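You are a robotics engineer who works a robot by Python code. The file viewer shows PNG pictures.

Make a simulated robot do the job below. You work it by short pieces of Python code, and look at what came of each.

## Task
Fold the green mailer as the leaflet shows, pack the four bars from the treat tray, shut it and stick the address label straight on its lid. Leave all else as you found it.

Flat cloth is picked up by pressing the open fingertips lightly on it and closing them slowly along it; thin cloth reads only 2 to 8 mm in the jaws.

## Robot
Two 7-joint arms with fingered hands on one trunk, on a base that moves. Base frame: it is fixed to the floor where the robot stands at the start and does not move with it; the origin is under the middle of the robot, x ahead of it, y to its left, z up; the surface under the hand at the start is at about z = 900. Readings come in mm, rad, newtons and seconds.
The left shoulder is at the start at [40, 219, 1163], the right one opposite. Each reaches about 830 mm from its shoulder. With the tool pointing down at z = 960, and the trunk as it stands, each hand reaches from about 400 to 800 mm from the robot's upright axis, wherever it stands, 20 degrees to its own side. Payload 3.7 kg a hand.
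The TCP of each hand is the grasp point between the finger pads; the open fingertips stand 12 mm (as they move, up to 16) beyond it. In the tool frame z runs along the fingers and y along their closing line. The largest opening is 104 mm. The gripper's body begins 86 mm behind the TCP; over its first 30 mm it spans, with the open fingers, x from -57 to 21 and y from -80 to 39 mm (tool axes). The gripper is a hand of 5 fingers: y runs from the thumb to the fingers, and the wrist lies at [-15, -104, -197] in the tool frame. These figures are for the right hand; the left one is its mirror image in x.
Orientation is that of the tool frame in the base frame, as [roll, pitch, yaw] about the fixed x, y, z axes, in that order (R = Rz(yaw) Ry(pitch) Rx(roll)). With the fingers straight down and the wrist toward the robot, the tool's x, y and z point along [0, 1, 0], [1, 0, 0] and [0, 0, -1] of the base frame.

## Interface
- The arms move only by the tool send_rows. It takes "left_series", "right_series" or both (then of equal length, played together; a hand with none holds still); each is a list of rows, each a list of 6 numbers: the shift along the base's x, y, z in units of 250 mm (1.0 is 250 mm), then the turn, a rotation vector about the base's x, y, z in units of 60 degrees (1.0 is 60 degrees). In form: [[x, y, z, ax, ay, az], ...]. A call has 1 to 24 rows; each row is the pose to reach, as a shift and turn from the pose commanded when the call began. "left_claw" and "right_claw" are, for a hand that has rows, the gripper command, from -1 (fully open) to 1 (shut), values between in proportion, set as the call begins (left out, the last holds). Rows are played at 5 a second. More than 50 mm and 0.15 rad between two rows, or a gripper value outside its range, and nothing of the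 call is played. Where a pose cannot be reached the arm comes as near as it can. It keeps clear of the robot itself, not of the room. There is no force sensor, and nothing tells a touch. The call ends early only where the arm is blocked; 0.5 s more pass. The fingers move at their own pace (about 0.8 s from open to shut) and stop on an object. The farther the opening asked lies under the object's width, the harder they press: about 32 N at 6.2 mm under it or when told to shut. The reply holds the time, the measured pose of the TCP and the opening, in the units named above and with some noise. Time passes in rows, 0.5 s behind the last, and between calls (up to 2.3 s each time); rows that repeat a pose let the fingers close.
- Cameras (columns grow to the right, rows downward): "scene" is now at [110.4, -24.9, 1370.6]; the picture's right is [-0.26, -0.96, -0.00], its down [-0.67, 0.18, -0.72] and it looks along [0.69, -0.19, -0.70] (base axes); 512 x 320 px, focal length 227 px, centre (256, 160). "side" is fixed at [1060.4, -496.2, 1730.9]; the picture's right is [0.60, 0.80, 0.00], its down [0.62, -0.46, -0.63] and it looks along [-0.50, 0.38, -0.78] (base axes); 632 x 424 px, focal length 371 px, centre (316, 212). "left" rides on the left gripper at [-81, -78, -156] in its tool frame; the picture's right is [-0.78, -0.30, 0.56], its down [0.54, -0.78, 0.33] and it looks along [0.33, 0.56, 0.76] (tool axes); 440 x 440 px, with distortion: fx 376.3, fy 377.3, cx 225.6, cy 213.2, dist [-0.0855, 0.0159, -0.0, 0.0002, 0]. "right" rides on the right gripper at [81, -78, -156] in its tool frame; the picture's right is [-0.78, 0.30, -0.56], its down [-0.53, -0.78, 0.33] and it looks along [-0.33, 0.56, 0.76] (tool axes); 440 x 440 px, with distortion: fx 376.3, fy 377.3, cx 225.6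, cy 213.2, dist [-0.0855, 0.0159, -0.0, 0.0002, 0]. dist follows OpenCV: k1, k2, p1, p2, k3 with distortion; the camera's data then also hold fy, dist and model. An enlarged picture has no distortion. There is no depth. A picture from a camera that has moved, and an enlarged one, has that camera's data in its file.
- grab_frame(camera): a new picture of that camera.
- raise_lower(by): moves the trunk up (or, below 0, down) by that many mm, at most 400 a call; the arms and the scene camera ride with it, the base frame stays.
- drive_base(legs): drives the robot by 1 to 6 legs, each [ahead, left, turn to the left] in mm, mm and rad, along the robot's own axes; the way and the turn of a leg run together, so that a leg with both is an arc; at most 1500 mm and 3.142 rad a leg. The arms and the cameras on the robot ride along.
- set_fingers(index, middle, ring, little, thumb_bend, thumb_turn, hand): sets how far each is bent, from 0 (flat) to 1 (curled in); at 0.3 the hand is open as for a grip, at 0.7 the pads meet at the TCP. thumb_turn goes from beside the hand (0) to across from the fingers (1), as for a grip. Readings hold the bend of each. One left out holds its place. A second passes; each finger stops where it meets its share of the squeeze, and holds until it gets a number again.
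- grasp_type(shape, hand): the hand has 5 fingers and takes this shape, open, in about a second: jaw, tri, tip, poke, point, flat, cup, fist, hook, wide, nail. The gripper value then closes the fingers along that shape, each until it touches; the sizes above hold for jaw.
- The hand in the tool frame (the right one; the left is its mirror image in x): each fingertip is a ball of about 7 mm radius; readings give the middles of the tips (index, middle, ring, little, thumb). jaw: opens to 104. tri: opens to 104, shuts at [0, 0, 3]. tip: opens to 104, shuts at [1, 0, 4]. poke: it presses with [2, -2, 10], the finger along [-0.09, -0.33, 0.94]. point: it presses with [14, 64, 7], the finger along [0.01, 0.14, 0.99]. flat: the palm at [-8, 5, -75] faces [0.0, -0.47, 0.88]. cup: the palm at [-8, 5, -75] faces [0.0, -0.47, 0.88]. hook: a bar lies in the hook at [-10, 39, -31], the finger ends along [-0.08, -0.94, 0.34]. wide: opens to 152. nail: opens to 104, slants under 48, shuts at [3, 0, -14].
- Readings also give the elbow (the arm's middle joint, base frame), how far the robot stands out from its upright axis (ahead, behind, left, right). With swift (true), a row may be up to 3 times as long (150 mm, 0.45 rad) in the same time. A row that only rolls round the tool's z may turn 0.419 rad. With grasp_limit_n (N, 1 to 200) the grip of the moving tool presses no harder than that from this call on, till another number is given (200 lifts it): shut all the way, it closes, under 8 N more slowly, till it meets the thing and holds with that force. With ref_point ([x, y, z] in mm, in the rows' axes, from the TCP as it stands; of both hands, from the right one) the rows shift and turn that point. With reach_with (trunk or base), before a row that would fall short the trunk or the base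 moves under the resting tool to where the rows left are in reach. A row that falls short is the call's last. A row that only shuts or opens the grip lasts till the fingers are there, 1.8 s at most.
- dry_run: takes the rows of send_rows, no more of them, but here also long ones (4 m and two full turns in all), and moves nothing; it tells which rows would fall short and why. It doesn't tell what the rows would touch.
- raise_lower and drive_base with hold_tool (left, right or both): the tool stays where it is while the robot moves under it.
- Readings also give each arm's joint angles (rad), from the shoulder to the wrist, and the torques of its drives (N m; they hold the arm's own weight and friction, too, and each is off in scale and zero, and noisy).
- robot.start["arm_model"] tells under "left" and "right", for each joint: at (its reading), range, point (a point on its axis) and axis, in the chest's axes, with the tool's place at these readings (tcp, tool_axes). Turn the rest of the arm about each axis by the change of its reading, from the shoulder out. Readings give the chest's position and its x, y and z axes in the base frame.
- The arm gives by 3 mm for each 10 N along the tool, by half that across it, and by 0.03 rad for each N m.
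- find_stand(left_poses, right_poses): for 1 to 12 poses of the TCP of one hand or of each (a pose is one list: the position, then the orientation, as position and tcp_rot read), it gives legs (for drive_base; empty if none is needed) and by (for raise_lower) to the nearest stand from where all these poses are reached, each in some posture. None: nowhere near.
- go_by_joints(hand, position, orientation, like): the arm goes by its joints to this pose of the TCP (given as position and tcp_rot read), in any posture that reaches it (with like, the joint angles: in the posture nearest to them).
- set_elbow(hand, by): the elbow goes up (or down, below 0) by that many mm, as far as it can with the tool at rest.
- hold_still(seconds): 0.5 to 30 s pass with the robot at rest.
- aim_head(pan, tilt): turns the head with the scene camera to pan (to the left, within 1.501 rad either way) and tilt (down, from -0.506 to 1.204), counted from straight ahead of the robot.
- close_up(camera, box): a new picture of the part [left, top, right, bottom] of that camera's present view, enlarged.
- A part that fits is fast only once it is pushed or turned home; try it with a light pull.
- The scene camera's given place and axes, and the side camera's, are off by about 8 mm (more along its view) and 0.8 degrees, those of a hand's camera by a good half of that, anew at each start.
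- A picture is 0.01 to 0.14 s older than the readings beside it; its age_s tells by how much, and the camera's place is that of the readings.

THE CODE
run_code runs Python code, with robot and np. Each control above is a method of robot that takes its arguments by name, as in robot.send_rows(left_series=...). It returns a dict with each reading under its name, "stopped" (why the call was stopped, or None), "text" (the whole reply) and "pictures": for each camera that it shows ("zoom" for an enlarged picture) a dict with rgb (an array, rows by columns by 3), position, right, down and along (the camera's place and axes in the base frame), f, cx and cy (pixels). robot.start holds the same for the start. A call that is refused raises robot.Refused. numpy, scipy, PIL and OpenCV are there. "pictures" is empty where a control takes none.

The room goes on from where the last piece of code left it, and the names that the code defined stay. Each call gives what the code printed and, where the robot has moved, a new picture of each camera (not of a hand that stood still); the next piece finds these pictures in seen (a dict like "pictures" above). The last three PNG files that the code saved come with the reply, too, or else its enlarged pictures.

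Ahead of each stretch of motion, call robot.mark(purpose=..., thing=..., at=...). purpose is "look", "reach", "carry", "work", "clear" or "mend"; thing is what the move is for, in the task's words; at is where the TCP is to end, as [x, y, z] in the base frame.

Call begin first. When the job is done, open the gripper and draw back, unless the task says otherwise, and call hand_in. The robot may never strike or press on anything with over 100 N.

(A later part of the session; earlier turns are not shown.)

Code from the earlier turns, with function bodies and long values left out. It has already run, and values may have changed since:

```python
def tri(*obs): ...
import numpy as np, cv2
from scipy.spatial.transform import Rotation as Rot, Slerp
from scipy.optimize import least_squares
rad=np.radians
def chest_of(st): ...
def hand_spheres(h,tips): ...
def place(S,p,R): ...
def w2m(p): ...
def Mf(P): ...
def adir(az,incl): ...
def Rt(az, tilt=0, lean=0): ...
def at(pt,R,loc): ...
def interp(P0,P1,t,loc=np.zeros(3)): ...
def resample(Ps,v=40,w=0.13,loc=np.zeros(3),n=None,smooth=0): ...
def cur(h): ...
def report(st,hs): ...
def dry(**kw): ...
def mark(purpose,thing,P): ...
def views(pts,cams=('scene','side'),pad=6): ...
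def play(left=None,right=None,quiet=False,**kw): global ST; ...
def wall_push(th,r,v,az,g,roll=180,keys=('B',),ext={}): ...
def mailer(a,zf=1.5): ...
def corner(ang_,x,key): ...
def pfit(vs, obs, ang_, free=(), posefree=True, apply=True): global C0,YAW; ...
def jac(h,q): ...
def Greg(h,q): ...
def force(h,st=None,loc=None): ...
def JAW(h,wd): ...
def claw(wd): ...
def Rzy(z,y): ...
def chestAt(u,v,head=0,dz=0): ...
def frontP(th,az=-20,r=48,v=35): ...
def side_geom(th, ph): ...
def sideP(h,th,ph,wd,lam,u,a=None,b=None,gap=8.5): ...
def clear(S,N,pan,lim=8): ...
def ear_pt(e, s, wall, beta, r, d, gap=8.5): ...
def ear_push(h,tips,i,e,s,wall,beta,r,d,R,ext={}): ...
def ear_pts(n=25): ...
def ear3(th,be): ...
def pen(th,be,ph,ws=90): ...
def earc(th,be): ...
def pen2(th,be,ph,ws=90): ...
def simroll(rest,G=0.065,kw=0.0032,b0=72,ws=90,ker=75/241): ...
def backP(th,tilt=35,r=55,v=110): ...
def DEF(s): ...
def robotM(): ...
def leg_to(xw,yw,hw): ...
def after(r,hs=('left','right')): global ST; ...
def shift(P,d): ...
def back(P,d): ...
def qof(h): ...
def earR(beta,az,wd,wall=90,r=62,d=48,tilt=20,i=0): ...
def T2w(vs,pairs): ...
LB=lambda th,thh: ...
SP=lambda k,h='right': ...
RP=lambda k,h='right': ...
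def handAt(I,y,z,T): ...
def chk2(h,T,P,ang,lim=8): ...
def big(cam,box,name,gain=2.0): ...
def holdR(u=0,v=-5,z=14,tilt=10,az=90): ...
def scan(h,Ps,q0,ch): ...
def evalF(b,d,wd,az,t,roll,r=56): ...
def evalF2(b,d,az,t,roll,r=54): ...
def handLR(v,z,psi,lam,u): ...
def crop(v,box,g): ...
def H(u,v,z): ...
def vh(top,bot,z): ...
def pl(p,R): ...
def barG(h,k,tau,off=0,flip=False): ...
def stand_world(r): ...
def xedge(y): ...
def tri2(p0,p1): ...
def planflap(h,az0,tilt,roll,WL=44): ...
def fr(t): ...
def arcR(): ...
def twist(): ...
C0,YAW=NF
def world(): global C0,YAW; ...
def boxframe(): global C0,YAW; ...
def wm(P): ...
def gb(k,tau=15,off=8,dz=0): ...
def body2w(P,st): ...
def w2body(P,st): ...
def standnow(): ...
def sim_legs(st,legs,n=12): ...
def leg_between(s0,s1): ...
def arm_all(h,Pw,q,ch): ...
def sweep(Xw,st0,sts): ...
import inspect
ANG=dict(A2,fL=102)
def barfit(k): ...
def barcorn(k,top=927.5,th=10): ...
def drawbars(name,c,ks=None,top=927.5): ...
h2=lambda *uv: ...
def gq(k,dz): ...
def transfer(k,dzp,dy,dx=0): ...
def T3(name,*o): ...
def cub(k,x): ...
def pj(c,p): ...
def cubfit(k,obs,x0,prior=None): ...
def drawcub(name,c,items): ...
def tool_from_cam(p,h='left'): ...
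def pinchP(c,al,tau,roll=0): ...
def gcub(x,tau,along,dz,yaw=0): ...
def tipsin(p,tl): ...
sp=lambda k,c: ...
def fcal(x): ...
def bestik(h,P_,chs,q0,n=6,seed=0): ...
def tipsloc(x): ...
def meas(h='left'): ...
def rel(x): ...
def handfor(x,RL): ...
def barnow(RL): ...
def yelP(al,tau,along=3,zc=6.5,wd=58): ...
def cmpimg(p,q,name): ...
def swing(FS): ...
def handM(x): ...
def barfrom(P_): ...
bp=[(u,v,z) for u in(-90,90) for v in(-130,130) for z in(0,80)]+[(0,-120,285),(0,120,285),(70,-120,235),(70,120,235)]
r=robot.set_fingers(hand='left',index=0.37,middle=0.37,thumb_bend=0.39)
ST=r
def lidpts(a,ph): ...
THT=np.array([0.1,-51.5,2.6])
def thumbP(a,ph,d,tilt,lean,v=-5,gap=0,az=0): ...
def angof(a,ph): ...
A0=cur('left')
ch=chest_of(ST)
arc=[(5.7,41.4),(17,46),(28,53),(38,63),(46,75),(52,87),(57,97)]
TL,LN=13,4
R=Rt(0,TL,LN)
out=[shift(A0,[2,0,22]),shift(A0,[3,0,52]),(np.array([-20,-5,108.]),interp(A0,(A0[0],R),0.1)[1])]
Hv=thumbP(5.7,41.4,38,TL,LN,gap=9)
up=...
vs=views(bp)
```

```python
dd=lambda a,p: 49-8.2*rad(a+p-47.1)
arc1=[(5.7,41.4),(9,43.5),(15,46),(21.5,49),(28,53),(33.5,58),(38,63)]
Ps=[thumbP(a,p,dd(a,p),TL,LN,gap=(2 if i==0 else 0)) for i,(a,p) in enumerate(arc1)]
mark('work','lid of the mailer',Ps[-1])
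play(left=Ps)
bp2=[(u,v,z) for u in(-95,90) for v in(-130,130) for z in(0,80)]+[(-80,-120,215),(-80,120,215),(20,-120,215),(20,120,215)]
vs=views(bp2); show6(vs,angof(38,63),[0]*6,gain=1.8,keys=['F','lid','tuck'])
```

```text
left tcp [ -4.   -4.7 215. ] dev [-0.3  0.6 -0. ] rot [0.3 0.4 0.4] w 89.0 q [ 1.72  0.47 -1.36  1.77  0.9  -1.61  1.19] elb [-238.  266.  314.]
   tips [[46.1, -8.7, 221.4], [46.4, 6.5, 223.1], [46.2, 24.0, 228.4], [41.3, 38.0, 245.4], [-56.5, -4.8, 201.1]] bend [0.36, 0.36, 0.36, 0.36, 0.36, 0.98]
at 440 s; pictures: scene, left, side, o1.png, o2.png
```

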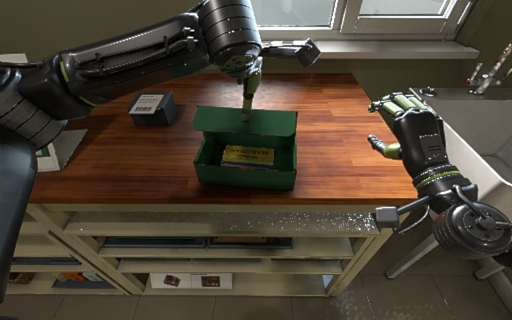

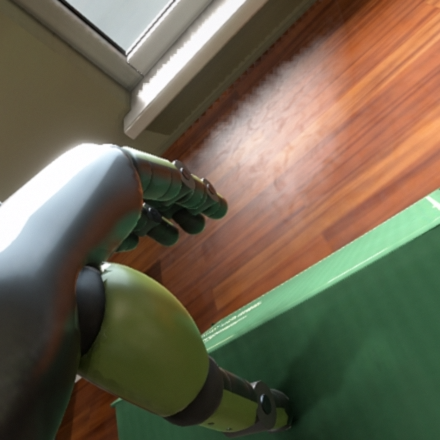

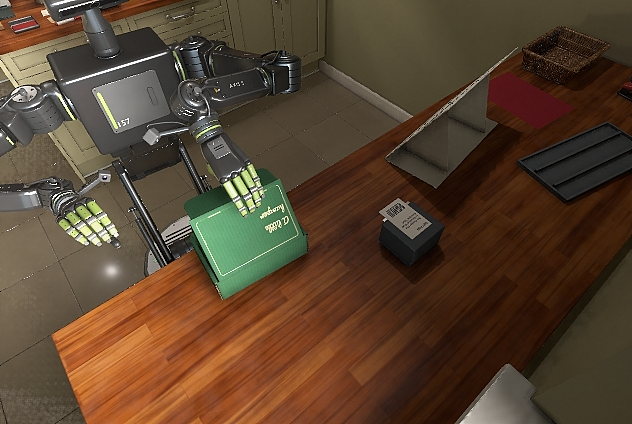

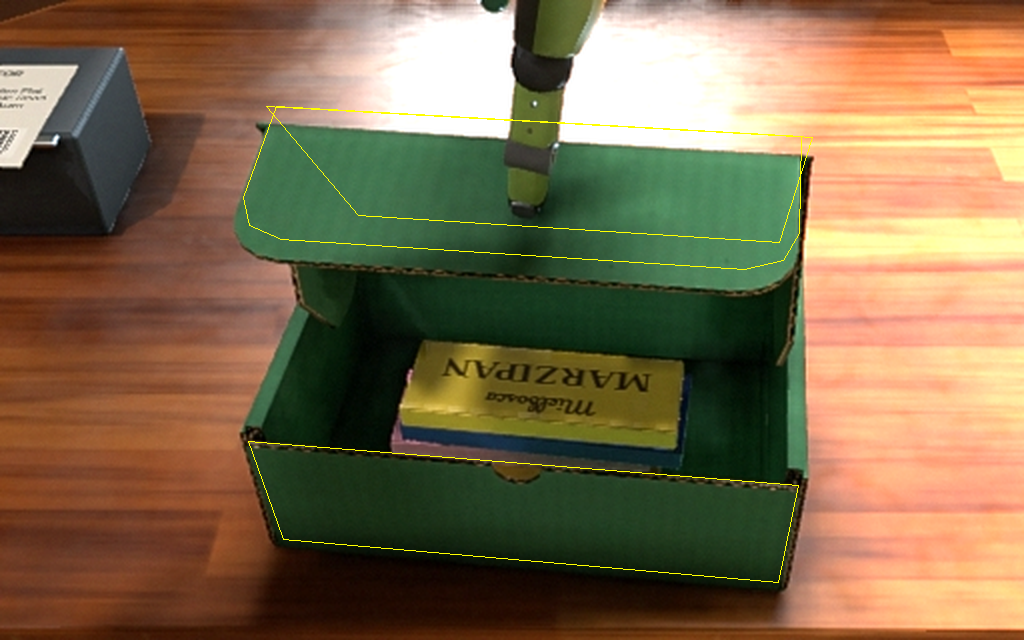

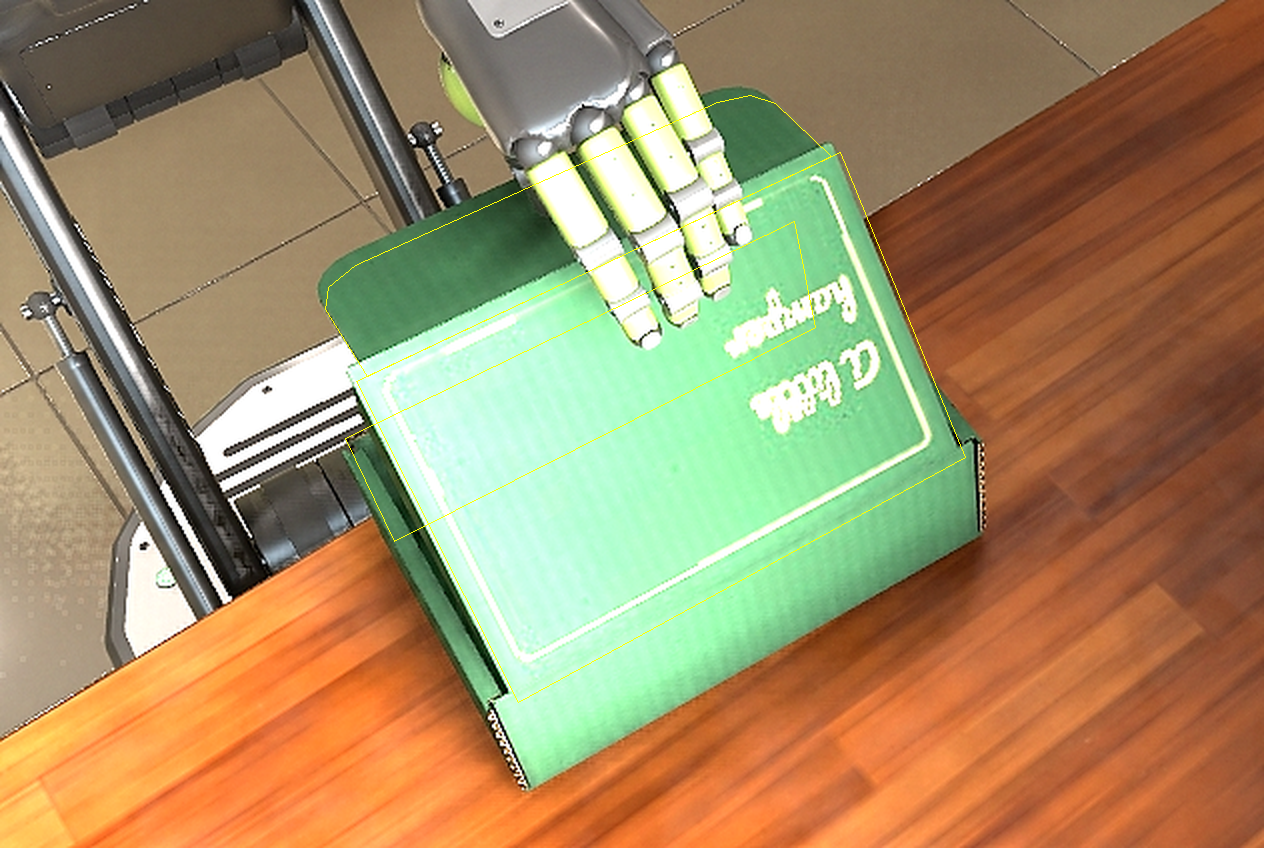

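```python
obs=[(0,('lid',1),(813,157)),(0,('lid',2),(257,124)),(0,('tuck',3),(745,292)),(0,('tuck',4),(277,260)),(1,('lid',1),(347,368)),(1,('lid',2),(831,143)),(1,('lid',0),(508,690)),(1,('lid',3),(961,447)),(1,('tuck',3),(350,253)),(1,('tuck',4),(712,93)),
(1,('base',1),(528,790)),(1,('base',2),(985,531)),(0,('F',1),(798,487)),(0,('F',2),(247,442))]
A2,x6=fit6(vs,obs,angof(38,63),free=('lid','tuck','B','F'))
for n,a_,b_ in[('K right',(813,157),(347,368)),('K left',(257,124),(831,143)),('tip r',(745,292),(350,253)),('tip l',(277,260),(712,93))]:
    X,r_=tri((vs[0],*h2(*a_)),(vs[1],*h2(*b_))); print(n,np.round(w2m(X),1),r_)
m=mailer(A2); print(np.round(m['lid'],1),np.round(m['tuck'][3],1),np.round(m['F'][1],1))
pF=big('scene',[180,95,320,200],'a.png',gain=2.6)
```

```text
pose [ 1.   0.1  1.  -0.  -0.6 -0.2] {'lid': 38.7, 'tuck': 61.0, 'B': 91.0, 'F': 82.9} res [0.5 1.4 1.3 1.7 0.6 0.6 1.9 1.  0.8 1.6 0.7 0.4 0.1 0.1]
K right [ -21.8 -112.8  198.5] [0.1, 0.1]
K left [-21.  113.6 197.9] [0.4, 0.4]
tip r [-92.7 -87.6 184.9] [0.9, 0.9]
tip l [-91.2  88.6 184.2] [1.2, 1.2]
[[  78.1 -112.5   79.5]
 [ -20.2 -112.5  198. ]
 [ -20.2  112.5  198. ]
 [  78.1  112.5   79.5]] [-91.5 -88.  184.5] [ -89.1 -120.5   78.9]
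at 440 s; pictures: a.png
```

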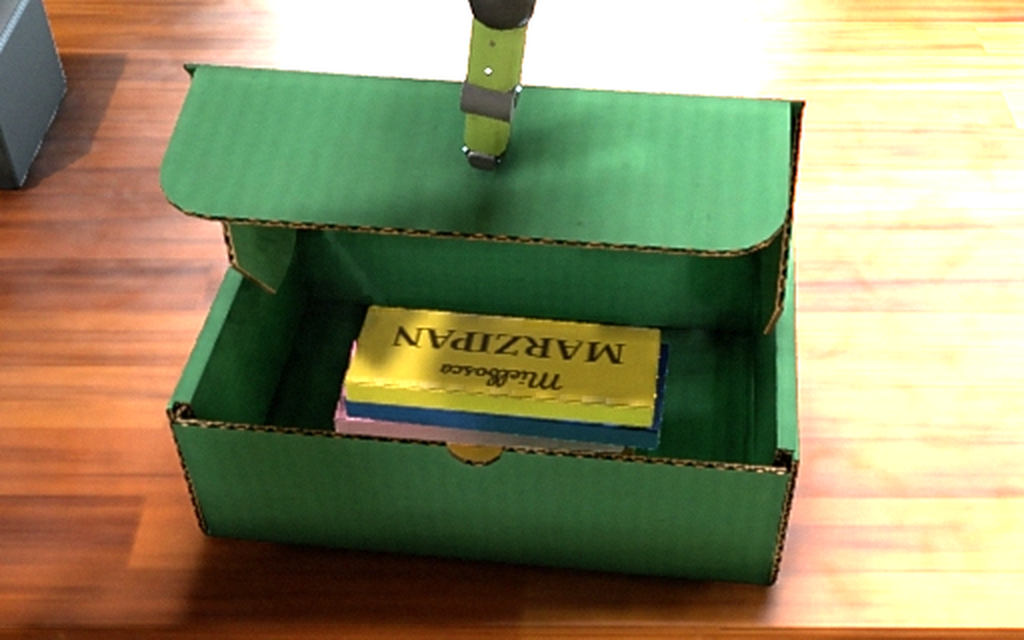

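```python
r=robot.set_fingers(hand='left',index=0.63,middle=0.63,ring=0.6,little=0.55); ST=r; report(ST,['left']); print(ST['left_fingertips'])
ANG=dict(ANG,B=89)
vs=views(bp2); show6(vs,A2,[0]*6,gain=1.8,keys=['F','lid','tuck'])
```

```text
left tcp [ -4.4  -4.9 214.8] dev [-0.7  0.4 -0.2] rot [0.2 0.3 0.3] w 55.9 q [ 1.72  0.47 -1.36  1.77  0.9  -1.61  1.19] elb [-238.  266.  314.]
   tips [[12.7, -11.0, 214.2], [11.4, 6.1, 214.5], [14.5, 22.2, 221.6], [21.3, 38.0, 236.8], [-56.9, -5.0, 200.9]] bend [0.62, 0.63, 0.6, 0.54, 0.38, 0.99]
[[-6.5, 16.6, 3.9], [10.6, 15.4, 4.6], [27.1, 20.1, -0.5], [43.8, 30.1, -12.6], [0.0, -54.2, 2.1]]
at 442 s; pictures: scene, left, side, o1.png, o2.png
```

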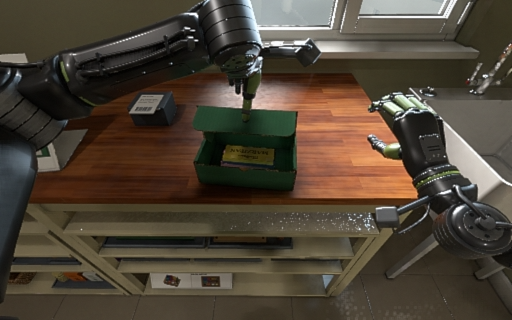

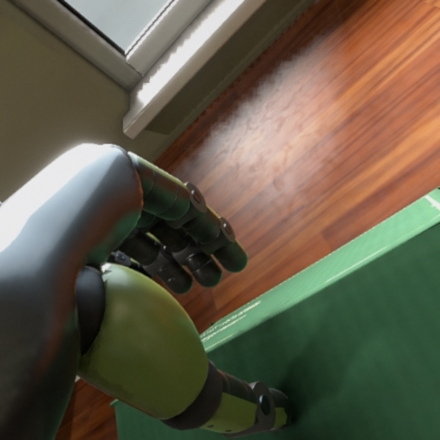

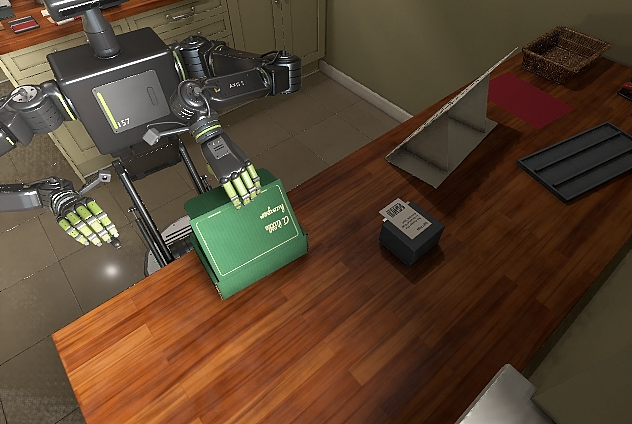

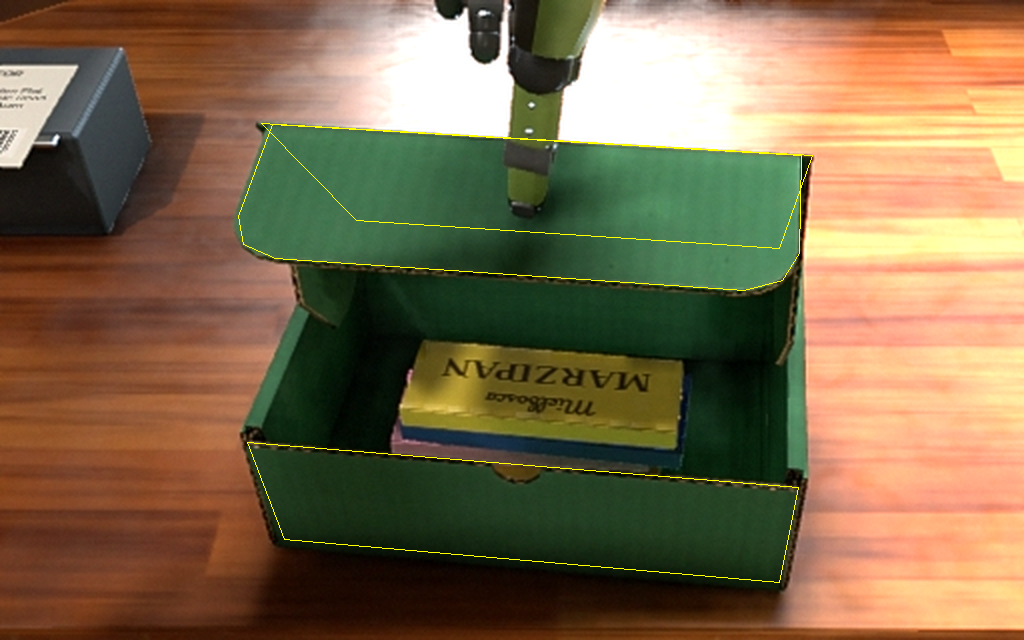

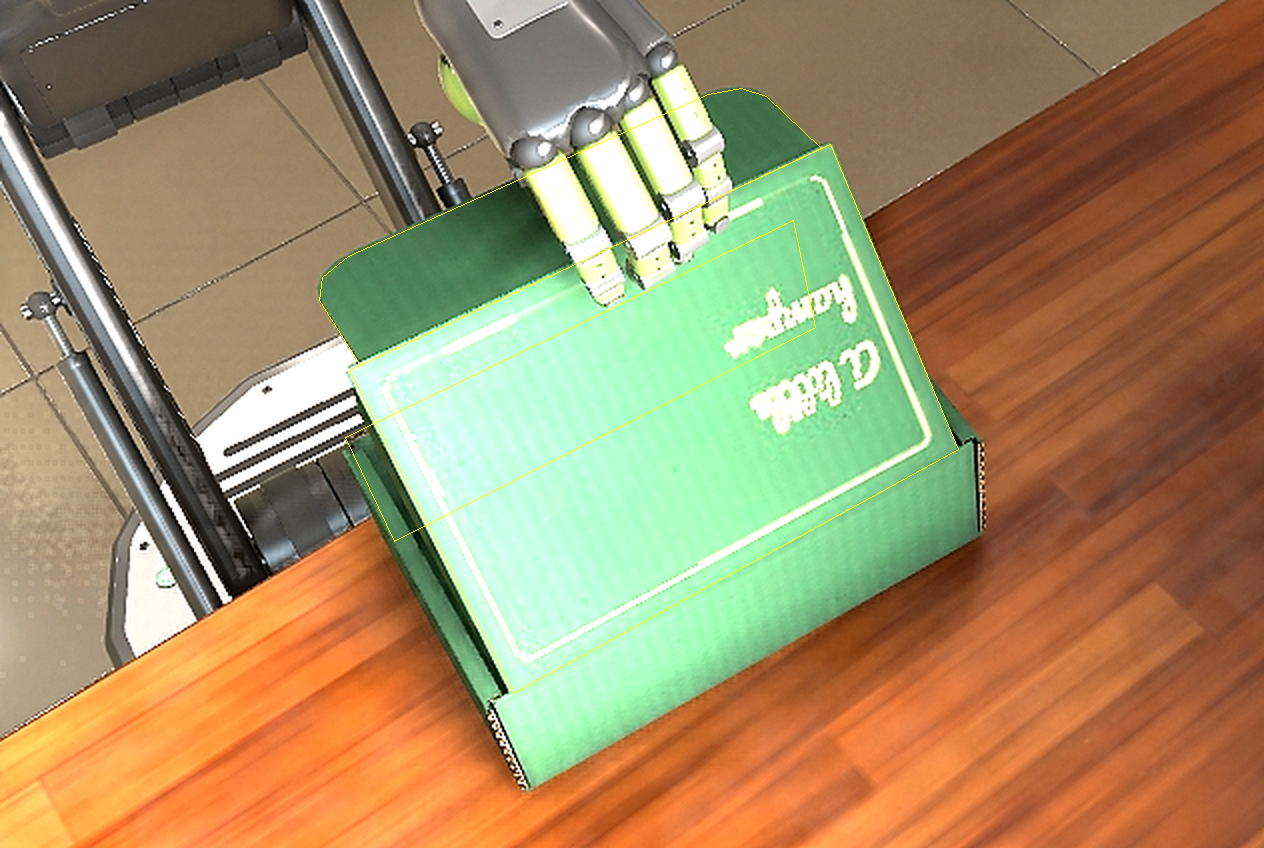

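```python
TIPS=np.array(ST['left_fingertips']); THT=TIPS[4].copy()
def lp(a,ph,Hu):
    H=np.array([Hu,0,79.5]); t=rad(a); es=np.array([-np.sin(t),0,np.cos(t)]); no=np.array([np.cos(t),0,np.sin(t)]); K=H+154*es
    return H,es,no,K,es*np.cos(rad(ph))-no*np.sin(rad(ph)),es*np.sin(rad(ph))+no*np.cos(rad(ph))
def cornerP(a,ph,Hu,gapf,d0=34.7,th0=100.7,t0=13,off=9.2,v=-5):
    H,es,no,K,al,m=lp(a,ph,Hu)
    def mk(t):
        d=d0-8.2*rad((a+ph-th0)-(t-t0)); return at(K+d*al+off*m+[0,v,0],Rt(0,t,3),THT),d
    def g(t):
        P_=mk(t[0])[0]; return min((P_[0]+P_[1]@TIPS[i]-H)@no for i in(0,1))-9.0-gapf
    t=least_squares(g,[5.]).x[0]; P_,d=mk(t); T=K+73*al
    print(a,ph,'tilt %.1f d %.1f'%(t,d),'tip',np.round(T[[0,2]],1),'tcp',np.round(P_[0],1),'finger s %.0f'%((P_[0]+P_[1]@TIPS[0]-H)@es)); return P_
Ps=[cornerP(*x) for x in[(43.5,68,78.5,20),(47.5,77,79.5,11),(51.5,86,80.5,4),(55,94,81,0.5),(57.5,101,81,0)]]
print(scan('left',Ps,qof('left'),chest_of(ST))[0])
mark('work','tuck flap of the lid',Ps[-1])
play(left=Ps)
bp3=[(u,v,z) for u in(-95,90) for v in(-130,130) for z in(0,80)]+[(-60,-120,170),(-60,120,170)]
def angv(a,ph,B=89): return dict(ANG,B=B,lid=a+90-B,tuck=ph)
vs=views(bp3); show6(vs,angv(57.5,101),[0]*6,gain=2.0,keys=['F','lid','tuck'])
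```

```text
43.5 68 tilt 8.2 d 32.5 tip [-95.4 164.5] tcp [ -7.7  -5.1 197.6] finger s 132
47.5 77 tilt 1.3 d 29.6 tip [-94.2 142.2] tcp [ -9.5  -5.1 177.7] finger s 117
51.5 86 tilt -2.3 d 27.2 tip [-89.3 121.5] tcp [-11.   -5.1 161.4] finger s 107
55 94 tilt -2.6 d 25.6 tip [-82.7 105.3] tcp [-12.   -5.1 150.3] finger s 100
57.5 101 tilt -1.0 d 24.4 tip [-75.6  94.3] tcp [-12.2  -5.1 144.1] finger s 97
0.44(j6@0)
left tcp [-13.2  -6.7 144.7] dev [-1.  -1.6  0.6] rot [ 0.1  0.5 -0.2] w 59.1 q [ 1.6   0.45 -1.36  1.67  1.03 -1.59  1.12] elb [-234.  260.  278.]
   tips [[2.5, -12.4, 140.8], [3.5, 4.5, 139.7], [7.1, 20.2, 146.1], [17.5, 36.2, 158.8], [-70.5, -6.2, 144.5]] bend [0.63, 0.62, 0.6, 0.54, 0.36, 0.98]
at 443 s; pictures: scene, left, side, o1.png, o2.png
```

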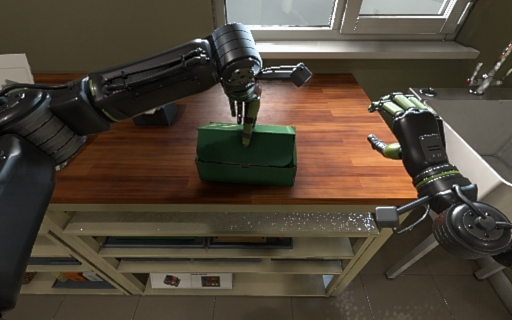

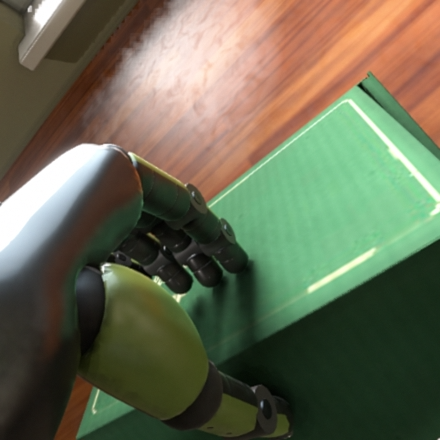

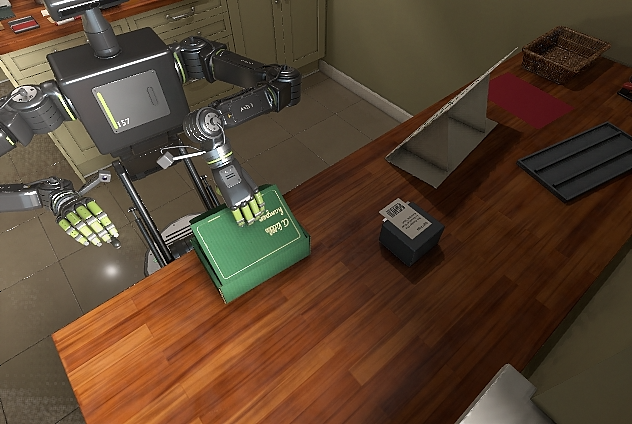

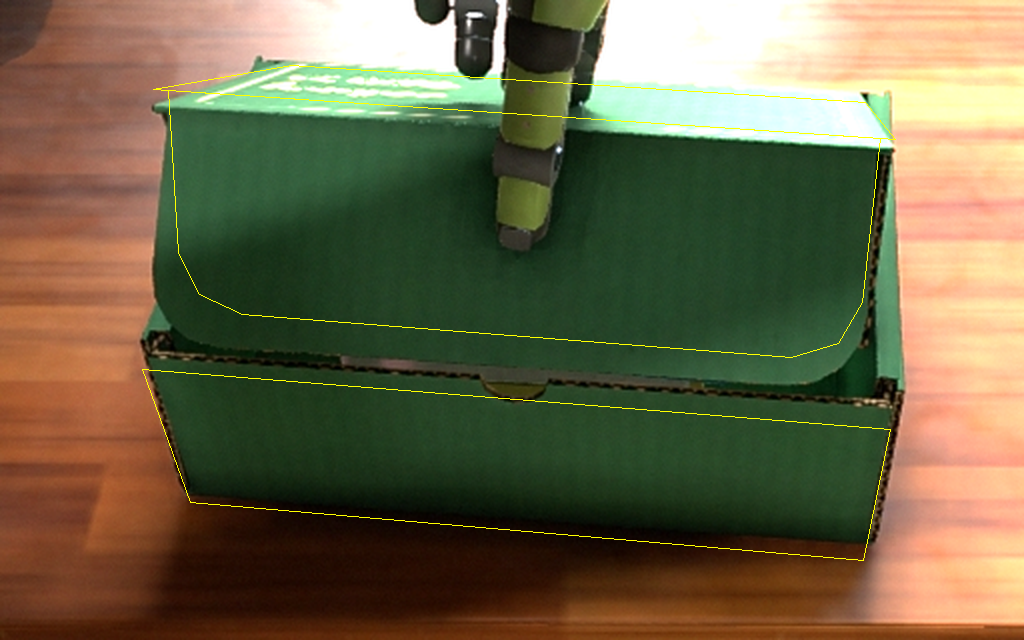

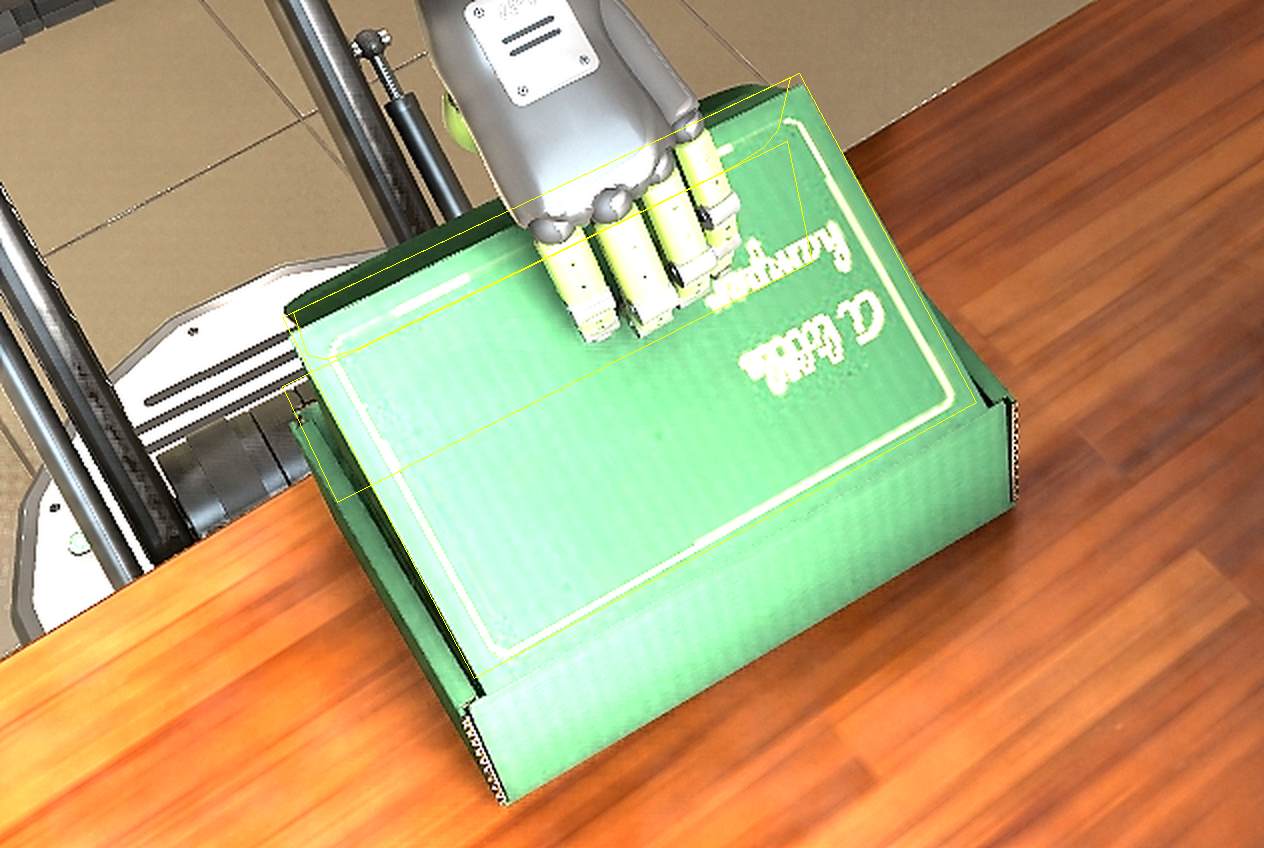

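```python
obs=[(0,('lid',1),(893,148)),(0,('lid',2),(153,106)),(0,('tuck',3),(800,384)),(0,('tuck',4),(225,347)),(0,('F',1),(893,404)),(0,('F',2),(145,352)),
(1,('lid',1),(290,331)),(1,('lid',2),(798,85)),(1,('lid',0),(483,693)),(1,('lid',3),(985,406)),(1,('base',1),(507,804)),(1,('base',2),(1017,505)),(1,('oR',1),(291,424)) ][:-1]
A3,x6=fit6(vs,obs,angv(60,88),free=('lid','tuck','B','F'))
pn=tpan(A3,x6); print('lid',np.round(pn['lid'],1).tolist(),'tip',np.round(pn['tuck'][3:5],1).tolist(),'F top',np.round(pn['F'][1:3],1).tolist())
show6(vs,A3,x6,gain=2.0,keys=['F','lid','tuck','oR'])
pR=robot.grab_frame(camera='right')['pictures']['right']
pLk=big('left',[0,0,440,440],'a.png',gain=2.0)
```

```text
pose [11.3  0.6  2.6 -0.1  1.7  0.9] {'lid': 56.3, 'tuck': 78.8, 'B': 95.5, 'F': 77.5} res [0.3 2.3 2.7 0.5 0.7 0.4 0.6 1.2 1.9 0.1 1.2 0.4]
lid [[87.4, -110.7, 79.6], [-46.1, -112.6, 156.4], [-49.5, 112.3, 156.2], [84.0, 114.3, 79.4]] tip [[-94.1, -88.9, 101.8], [-96.8, 87.1, 101.7]] F top [[-80.9, -121.2, 83.2], [-84.5, 119.8, 83.0]]
at 443 s; pictures: o1.png, o2.png, a.png
```

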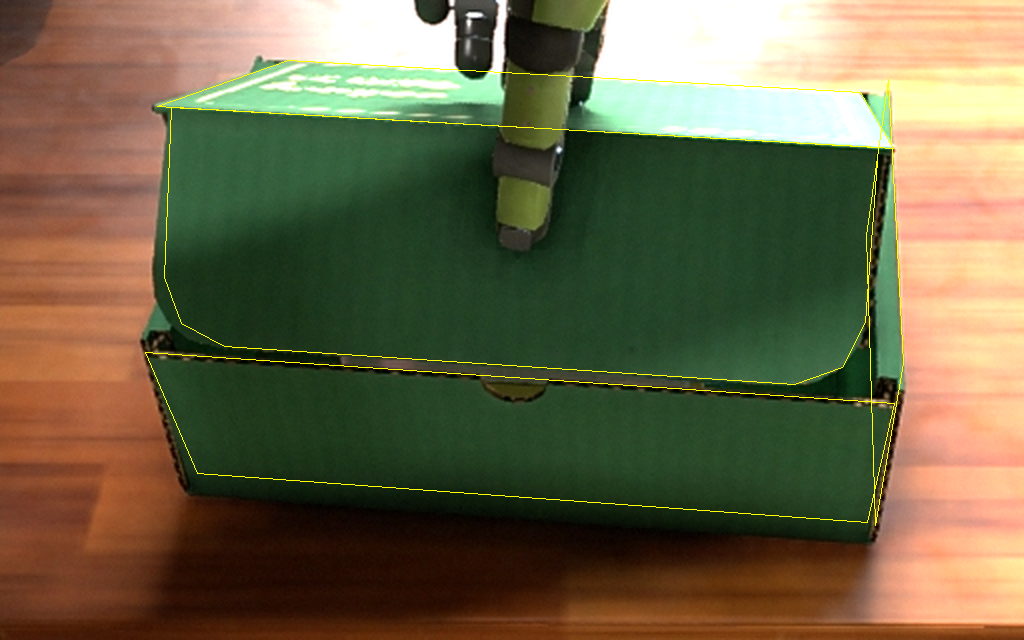

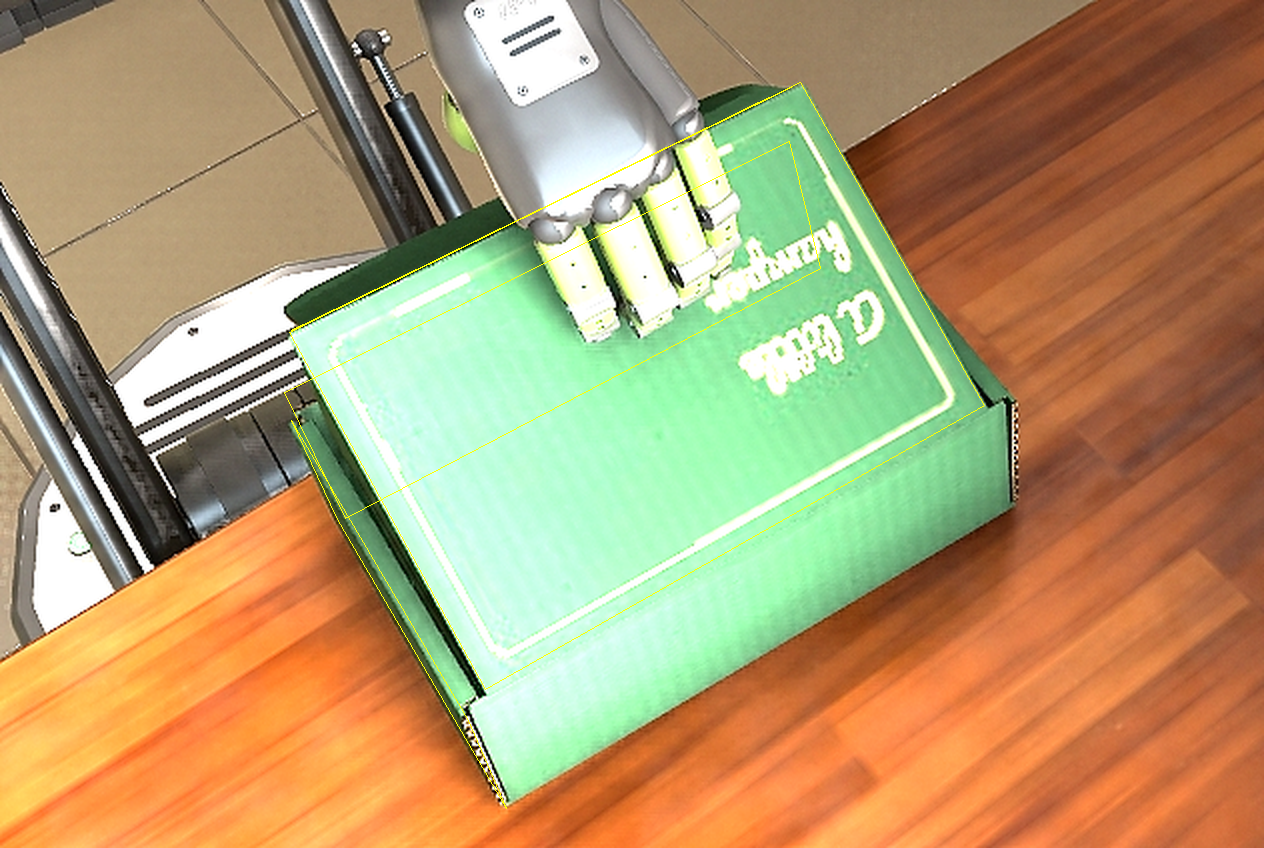

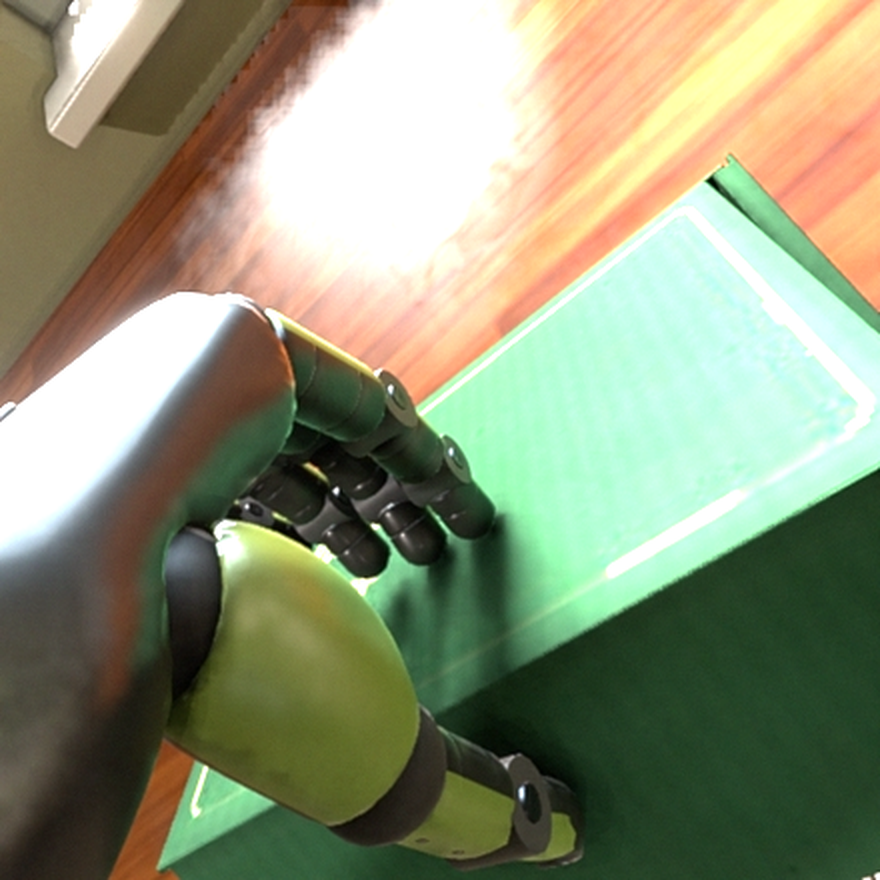

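```python
obs2=obs+[(0,('base',0),(876,541)),(0,('base',3),(190,494))]
A3=pfit(vs,obs2,angv(60,80),free=('lid','tuck','B','F')); BOXF=(C0.copy(),YAW)
m=mailer(A3); print('lid',np.round(m['lid'][:2],1).tolist(),'tip',np.round(m['tuck'][3],1),'F top',np.round(m['F'][1],1))
show6(vs,A3,[0]*6,gain=2.0,keys=['F','lid','tuck','oR'])
Pm=Mf((np.array(ST['left_position']),Rot.from_euler('xyz',ST['left_tcp_rot']).as_matrix())); tp=np.array(ST['left_fingertips'])@Pm[1].T+Pm[0]; print(np.round(tp,1),ST['left_fingertips'])
a_=A3['lid']+A3['B']-90; Hu=m['lid'][0][0]; H,es,no,K,al,mm=lp(a_,A3['tuck'],Hu); print(a_,Hu,'thumb d,off',(tp[4]-K)@al,(tp[4]-K)@mm,'fingers s,off',[(round((t-H)@es,1),round((t-H)@no,1)) for t in tp[:3]])
```

```text
shift [9.07 0.63 0.92] {'lid': 57.9, 'tuck': 78.6, 'B': 92.1, 'F': 83.7} res [0.6 2.4 2.4 0.4 0.2 3.1 0.9 1.1 1.7 0.2 1.9 2.2 1.9 3.4]
C0 [ 537.2 -317.5] yaw -1.33
lid [[76.6, -112.5, 79.4], [-56.7, -112.5, 156.4]] tip [-104.7  -88.   102.1] F top [ -88.1 -120.5   79. ]
[[ -6.8 -12.9 140.8]
 [ -5.5   3.9 139.7]
 [ -1.7  19.6 146.1]
 [  9.   35.4 158.8]
 [-79.7  -5.5 144.5]] [[-5.8, 15.8, 3.2], [11.0, 16.8, 5.2], [27.1, 20.1, -0.5], [43.8, 30.1, -12.6], [0.2, -57.3, 1.7]]
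60.0 76.64179072088865 thumb d,off 24.146960742457274 9.296875544789051 fingers s,off [(np.float64(102.9), np.float64(11.4)), (np.float64(101.2), np.float64(11.0)), (np.float64(101.1), np.float64(18.5))]
at 443 s; pictures: o1.png, o2.png
```

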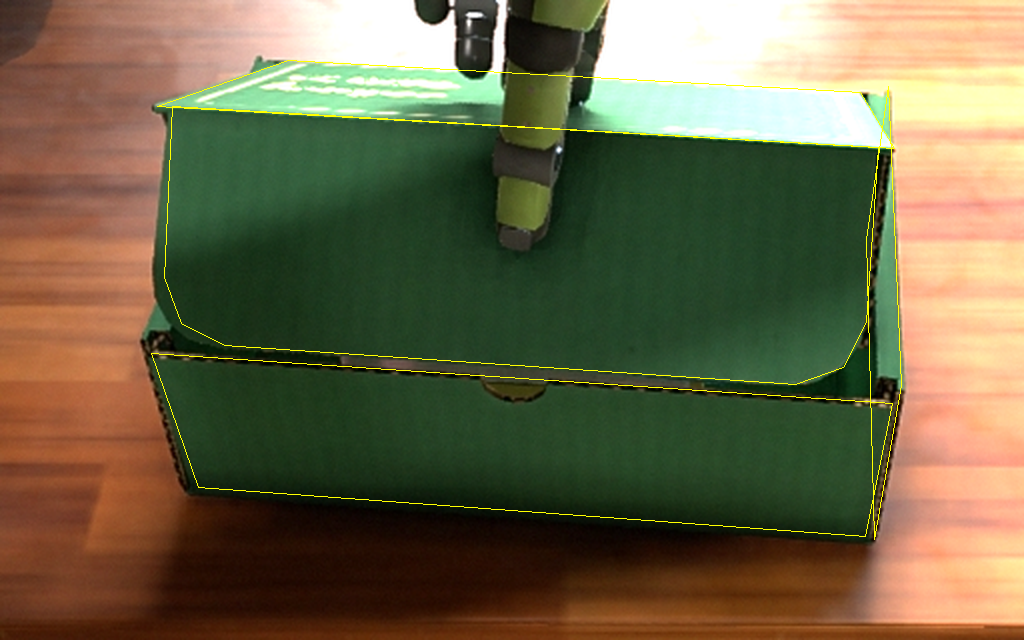

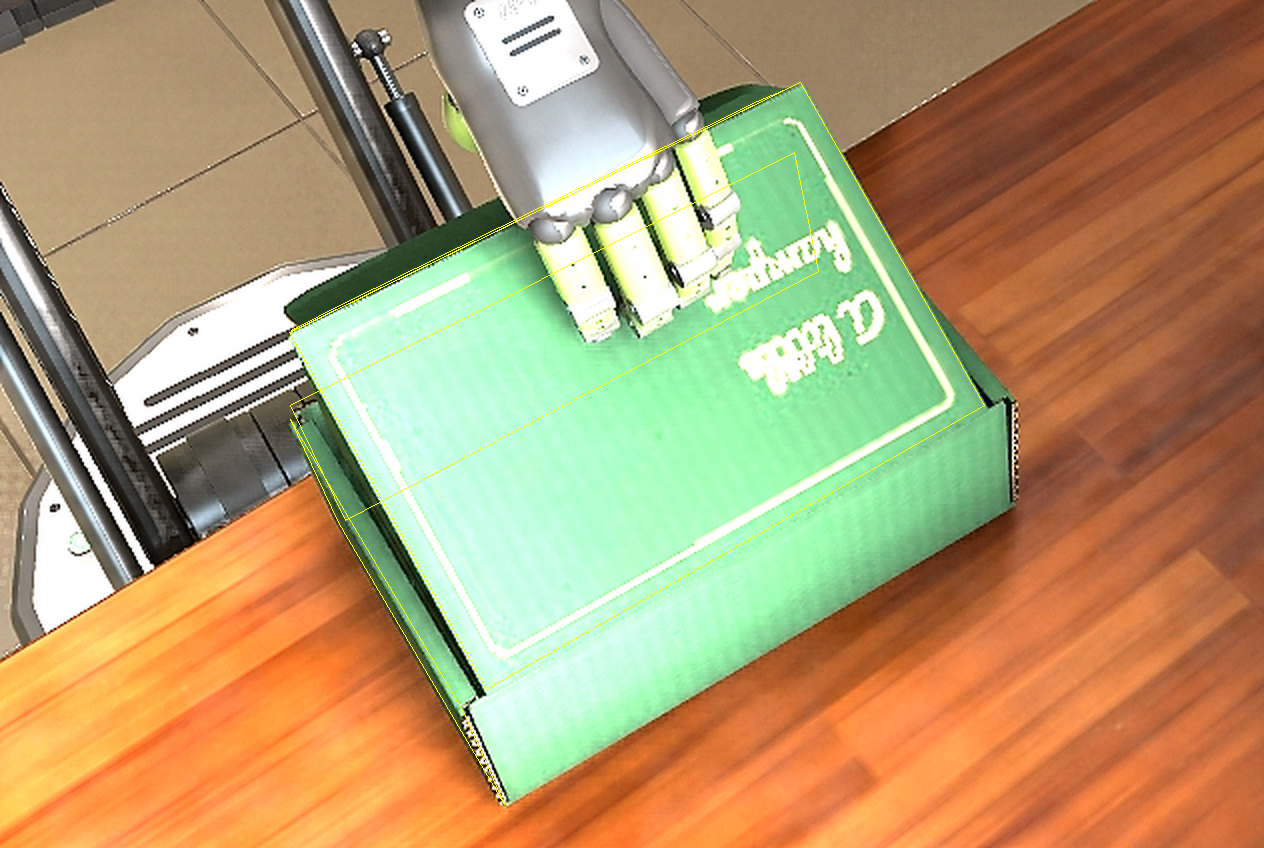

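```python
THT=np.array([0,-54.5,2.1]); FT=np.array([2.3,16.2,4.3]); Hu=77.5
def fingP(a,s,tilt,off=10.0,Hu=Hu,v=-3):
    H,es,no,K,al,m=lp(a,90,Hu); return at(H+s*es+off*no+[0,v,0],Rt(0,tilt,2),FT)
def thumbinfo(P_,a,Hu=Hu):
    H,es,no,K,al,m=lp(a,90,Hu); t=P_[0]+P_[1]@THT; r=t-K; r[1]=0; L=np.linalg.norm(r); d=np.sqrt(L*L-9.3**2)
    ph=np.degrees(np.arctan2(-r@no,r@es))+np.degrees(np.arcsin(9.3/L)); T=K+73*lp(a,ph,Hu)[4]
    return 'd %.1f ph %.1f thumb %s tip %s'%(d,ph,np.round(t[[0,2]],1),np.round(T[[0,2]],1))
slide=[fingP(60,114,0,10.5),fingP(60,130,1,10.5),fingP(59.8,141,4,10.3)]
for P_ in slide: print(thumbinfo(P_,60))
def cornerP2(a,ph,offf,d0=53.5,th0=103,t0=7):
    H,es,no,K,al,m=lp(a,ph,Hu)
    def mk(t):
        d=d0-8.2*rad((a+ph-th0)-(t-t0)); return at(K+d*al+9.0*m+[0,-5.3,0],Rt(0,t,2),THT),d
    t=least_squares(lambda t:(mk(t[0])[0][0]+mk(t[0])[0][1]@FT-H)@no-offf,[20.]).x[0]; P_,d=mk(t)
    print(a,ph,'tilt %.1f d %.1f'%(t,d),'tip',np.round((K+73*al)[[0,2]],1),'finger s %.1f'%((P_[0]+P_[1]@FT-H)@es)); return P_
sw=[cornerP2(*x) for x in[(59.5,48,10),(59,58,9.8),(59,68,9.6),(59,78,9.4),(59,88,9.2),(59,97,9.0),(59.5,104,9.0)]]
Ps=slide+sw
print(scan('left',Ps,qof('left'),chest_of(ST))[0]); dry(left=Ps)
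S_,N_=hand_spheres('left',np.array(ST['left_fingertips'])+[0,0,2.5])
for P_,(a,p) in zip(sw[-3:],[(59,88),(59,97),(59.5,104)]): print(clear(place(S_,*P_),N_,mailer(angv(a,p,91.5)),12))
```

```text
d 30.7 ph 62.8 thumb [-86.7 147.7] tip [-117.2  117. ]
d 43.8 ph 44.6 thumb [-100.6  154.5] tip [-126.5  138.1]
d 53.2 ph 39.9 thumb [-109.9  156.5] tip [-127.8  143.9]
59.5 48 tilt 9.2 d 53.2 tip [-124.8  135.7] finger s 140.5
59 58 tilt 15.4 d 52.7 tip [-119.5  125.7] finger s 139.2
59 68 tilt 21.1 d 52.1 tip [-112.8  114.9] finger s 136.8
59 78 tilt 25.3 d 51.3 tip [-104.3  105.4] finger s 132.5
59 88 tilt 27.2 d 50.1 tip [-94.3  97.6] finger s 125.6
59 97 tilt 26.4 d 48.7 tip [-84.2  92.1] finger s 117.1
59.5 104 tilt 25.2 d 47.4 tip [-75.9  87.7] finger s 109.7
0.41(j4@6)
every row is in reach
left fingertips at the last pose, as now bent (base frame): [[524.0, -329.0, 1043.0], [526.0, -312.0, 1043.0], [526.0, -296.0, 1049.0], [530.0, -280.0, 1065.0], [457.0, -321.0, 1014.0]]
['lid:idxT -0', 'tuck:thT -0']
['lid:idxT -1', 'tuck:thT 0']
['lid:idxT -1', 'tuck:thT 1']
at 443 s; pictures: scene, side
```

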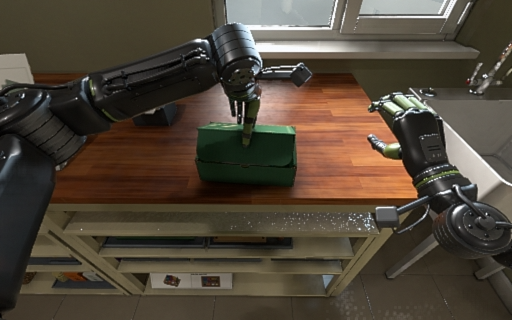

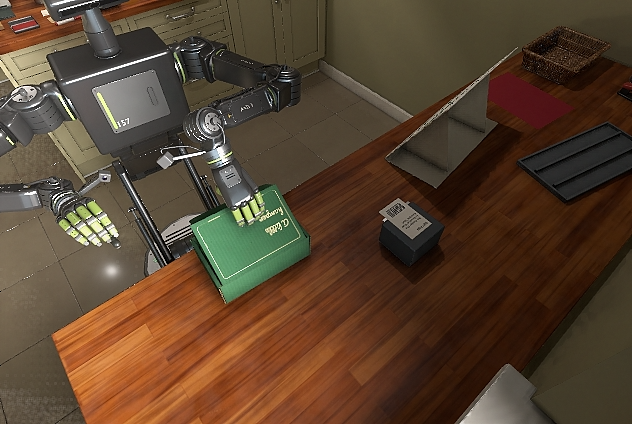

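```python
Hu=76.6; TR=np.array(ST['right_fingertips']); print(TR.tolist(),np.round(cur('right')[0]))
def pushP(a,ph,d,gap,az=10,pitch=30,v=-52,lift=0):
    H,es,no,K,al,m=lp(a,ph,Hu); R=Rzy(adir(az,pitch),adir(az,pitch-90))
    i=int(np.argmin((TR[:3]@R.T)@m)); P_=at(K+d*al+(9.0+gap)*m+[0,0,lift],R,TR[i]); P_[0][1]+=v-(P_[0]+R@TR[1])[1]; return P_,i
SL,NL_=hand_spheres('left',np.array(ST['left_fingertips'])+[0,0,2.5]); XLh=place(SL,*cur('left'))
SR,NR_=hand_spheres('right',JAW('right',44))
B0=cur('right')
for az,pitch in[(10,30),(20,30),(15,38)]:
    P0,i=pushP(60,78.6,58,0,az,pitch)
    ap=resample([B0,(np.array([-140,-170,150.]),interp(B0,P0,0.6)[1]),shift(P0,[-36,-25,14]),shift(P0,[-14,-2,7])],v=44,smooth=1)+[shift(P0,[-3,0,2])]
    pu=[pushP(a,p,d,0,az,pitch,lift=l)[0] for a,p,d,l in[(60,85,57,.5),(59.7,92,56,1),(59.5,98,55,1.5),(59.5,103,54.5,2)]]
    s,qs=scan('right',ap+pu,qof('right'),chest_of(ST)); print(az,pitch,i,s,np.round(qs[-1],2))
    for P_,A_ in zip(ap+pu,[A3]*len(ap)+[dict(A3,tuck=p) for p in(85,92,98,103)]):
        X=place(SR,*P_); dd_=(np.linalg.norm(X[:,None,:3]-XLh[None,:,:3],axis=2)-X[:,None,3]-XLh[None,:,3]).min()
        if az==10 and pitch==30 or P_ is pu[-1]: print(np.round(P_[0]),round(dd_),clear(X,NR_,mailer(A_),14))
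```

```text
[[6.1, 29.1, 3.7], [-11.2, 28.5, 4.6], [-27.1, 30.2, -0.3], [-41.6, 31.9, -12.1], [-0.1, -30.5, 2.8]] [ -72. -256.  206.]
10 30 1 -9.84(j4@2) [ 0.79  0.37 -1.47  2.1  -0.82 -1.43  1.4 ]
[ -93. -230.  189.] 114 []
[-114. -203.  172.] 104 []
[-134. -177.  155.] 104 []
[-145. -144.  140.] 106 []
[-151. -109.  126.] 96 []
[-157.  -75.  113.] 71 []
[-136.  -46.  104.] 38 ['tuck:midT 14']
[-125.  -44.   99.] 32 ['tuck:midT 2']
[-117.  -44.   93.] 30 ['tuck:midT -1']
[-111.  -44.   91.] 27 ['tuck:midT -1']
[-105.  -44.   89.] 25 ['tuck:midT -1']
[-101.  -44.   88.] 24 ['tuck:midT -1']
20 30 1 -8.52(j4@2) [ 0.98  0.51 -1.64  2.15 -0.75 -1.31  1.61]
[-104.  -48.   84.] 29 ['tuck:ringT -2']
15 38 1 -17.68(j4@2) [ 1.02  0.44 -1.59  2.19 -0.52 -1.47  1.49]
[-106.  -47.   86.] 27 ['tuck:ringT -2']
at 443 s; pictures: none, as the robot has not moved
```

```python
az,pitch=12,28
P0,i=pushP(60,78.6,58,0,az,pitch); RR=lambda az,p: Rzy(adir(az,p),adir(az,p-90))
ap=resample([B0,(np.array([-112,-190,140.]),RR(32,22)),(np.array([-142,-125,108.]),RR(28,22)),(shift(P0,[-24,-26,7])[0],RR(17,26)),shift(P0,[-12,-2,5])],v=42,smooth=1)+[shift(P0,[-3,0,2])]
pu=[pushP(a,p,d,0,az,pitch,lift=l)[0] for a,p,d,l in[(60,85,57,.5),(59.7,92,56,1),(59.5,98,55,1.5),(59.5,103,54.5,2)]]
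s,qs=scan('right',ap+pu,qof('right'),chest_of(ST)); print(s,np.round(qs[-1],2))
for P_,A_ in zip(ap+pu,[A3]*len(ap)+[dict(A3,tuck=p) for p in(85,92,98,103)]):
    X=place(SR,*P_); dd_=(np.linalg.norm(X[:,None,:3]-XLh[None,:,:3],axis=2)-X[:,None,3]-XLh[None,:,3]).min()
    print(np.round(P_[0]),round(dd_),clear(X,NR_,mailer(A_),14))
dry(right=ap+pu)
```

```text
0.15(j4@0) [ 0.79  0.4  -1.48  2.1  -0.87 -1.37  1.45]
[ -87. -231.  181.] 122 []
[-103. -205.  155.] 121 []
[-118. -177.  133.] 123 []
[-133. -144.  117.] 119 []
[-143. -111.  107.] 93 []
[-145.  -78.  104.] 67 []
[-133.  -47.  101.] 38 ['tuck:midT 11']
[-124.  -45.   98.] 32 ['tuck:midT 2']
[-116.  -45.   92.] 30 ['tuck:midT -1']
[-110.  -45.   90.] 28 ['tuck:midT -1']
[-105.  -45.   89.] 26 ['tuck:midT -1']
[-100.  -45.   87.] 25 ['tuck:midT -1']
every row is in reach
right fingertips at the last pose, as now bent (base frame): [[451.0, -351.0, 1011.0], [454.0, -367.0, 1011.0], [455.0, -385.0, 1014.0], [448.0, -400.0, 1021.0], [424.0, -362.0, 959.0]]
at 443 s; pictures: scene, side
```

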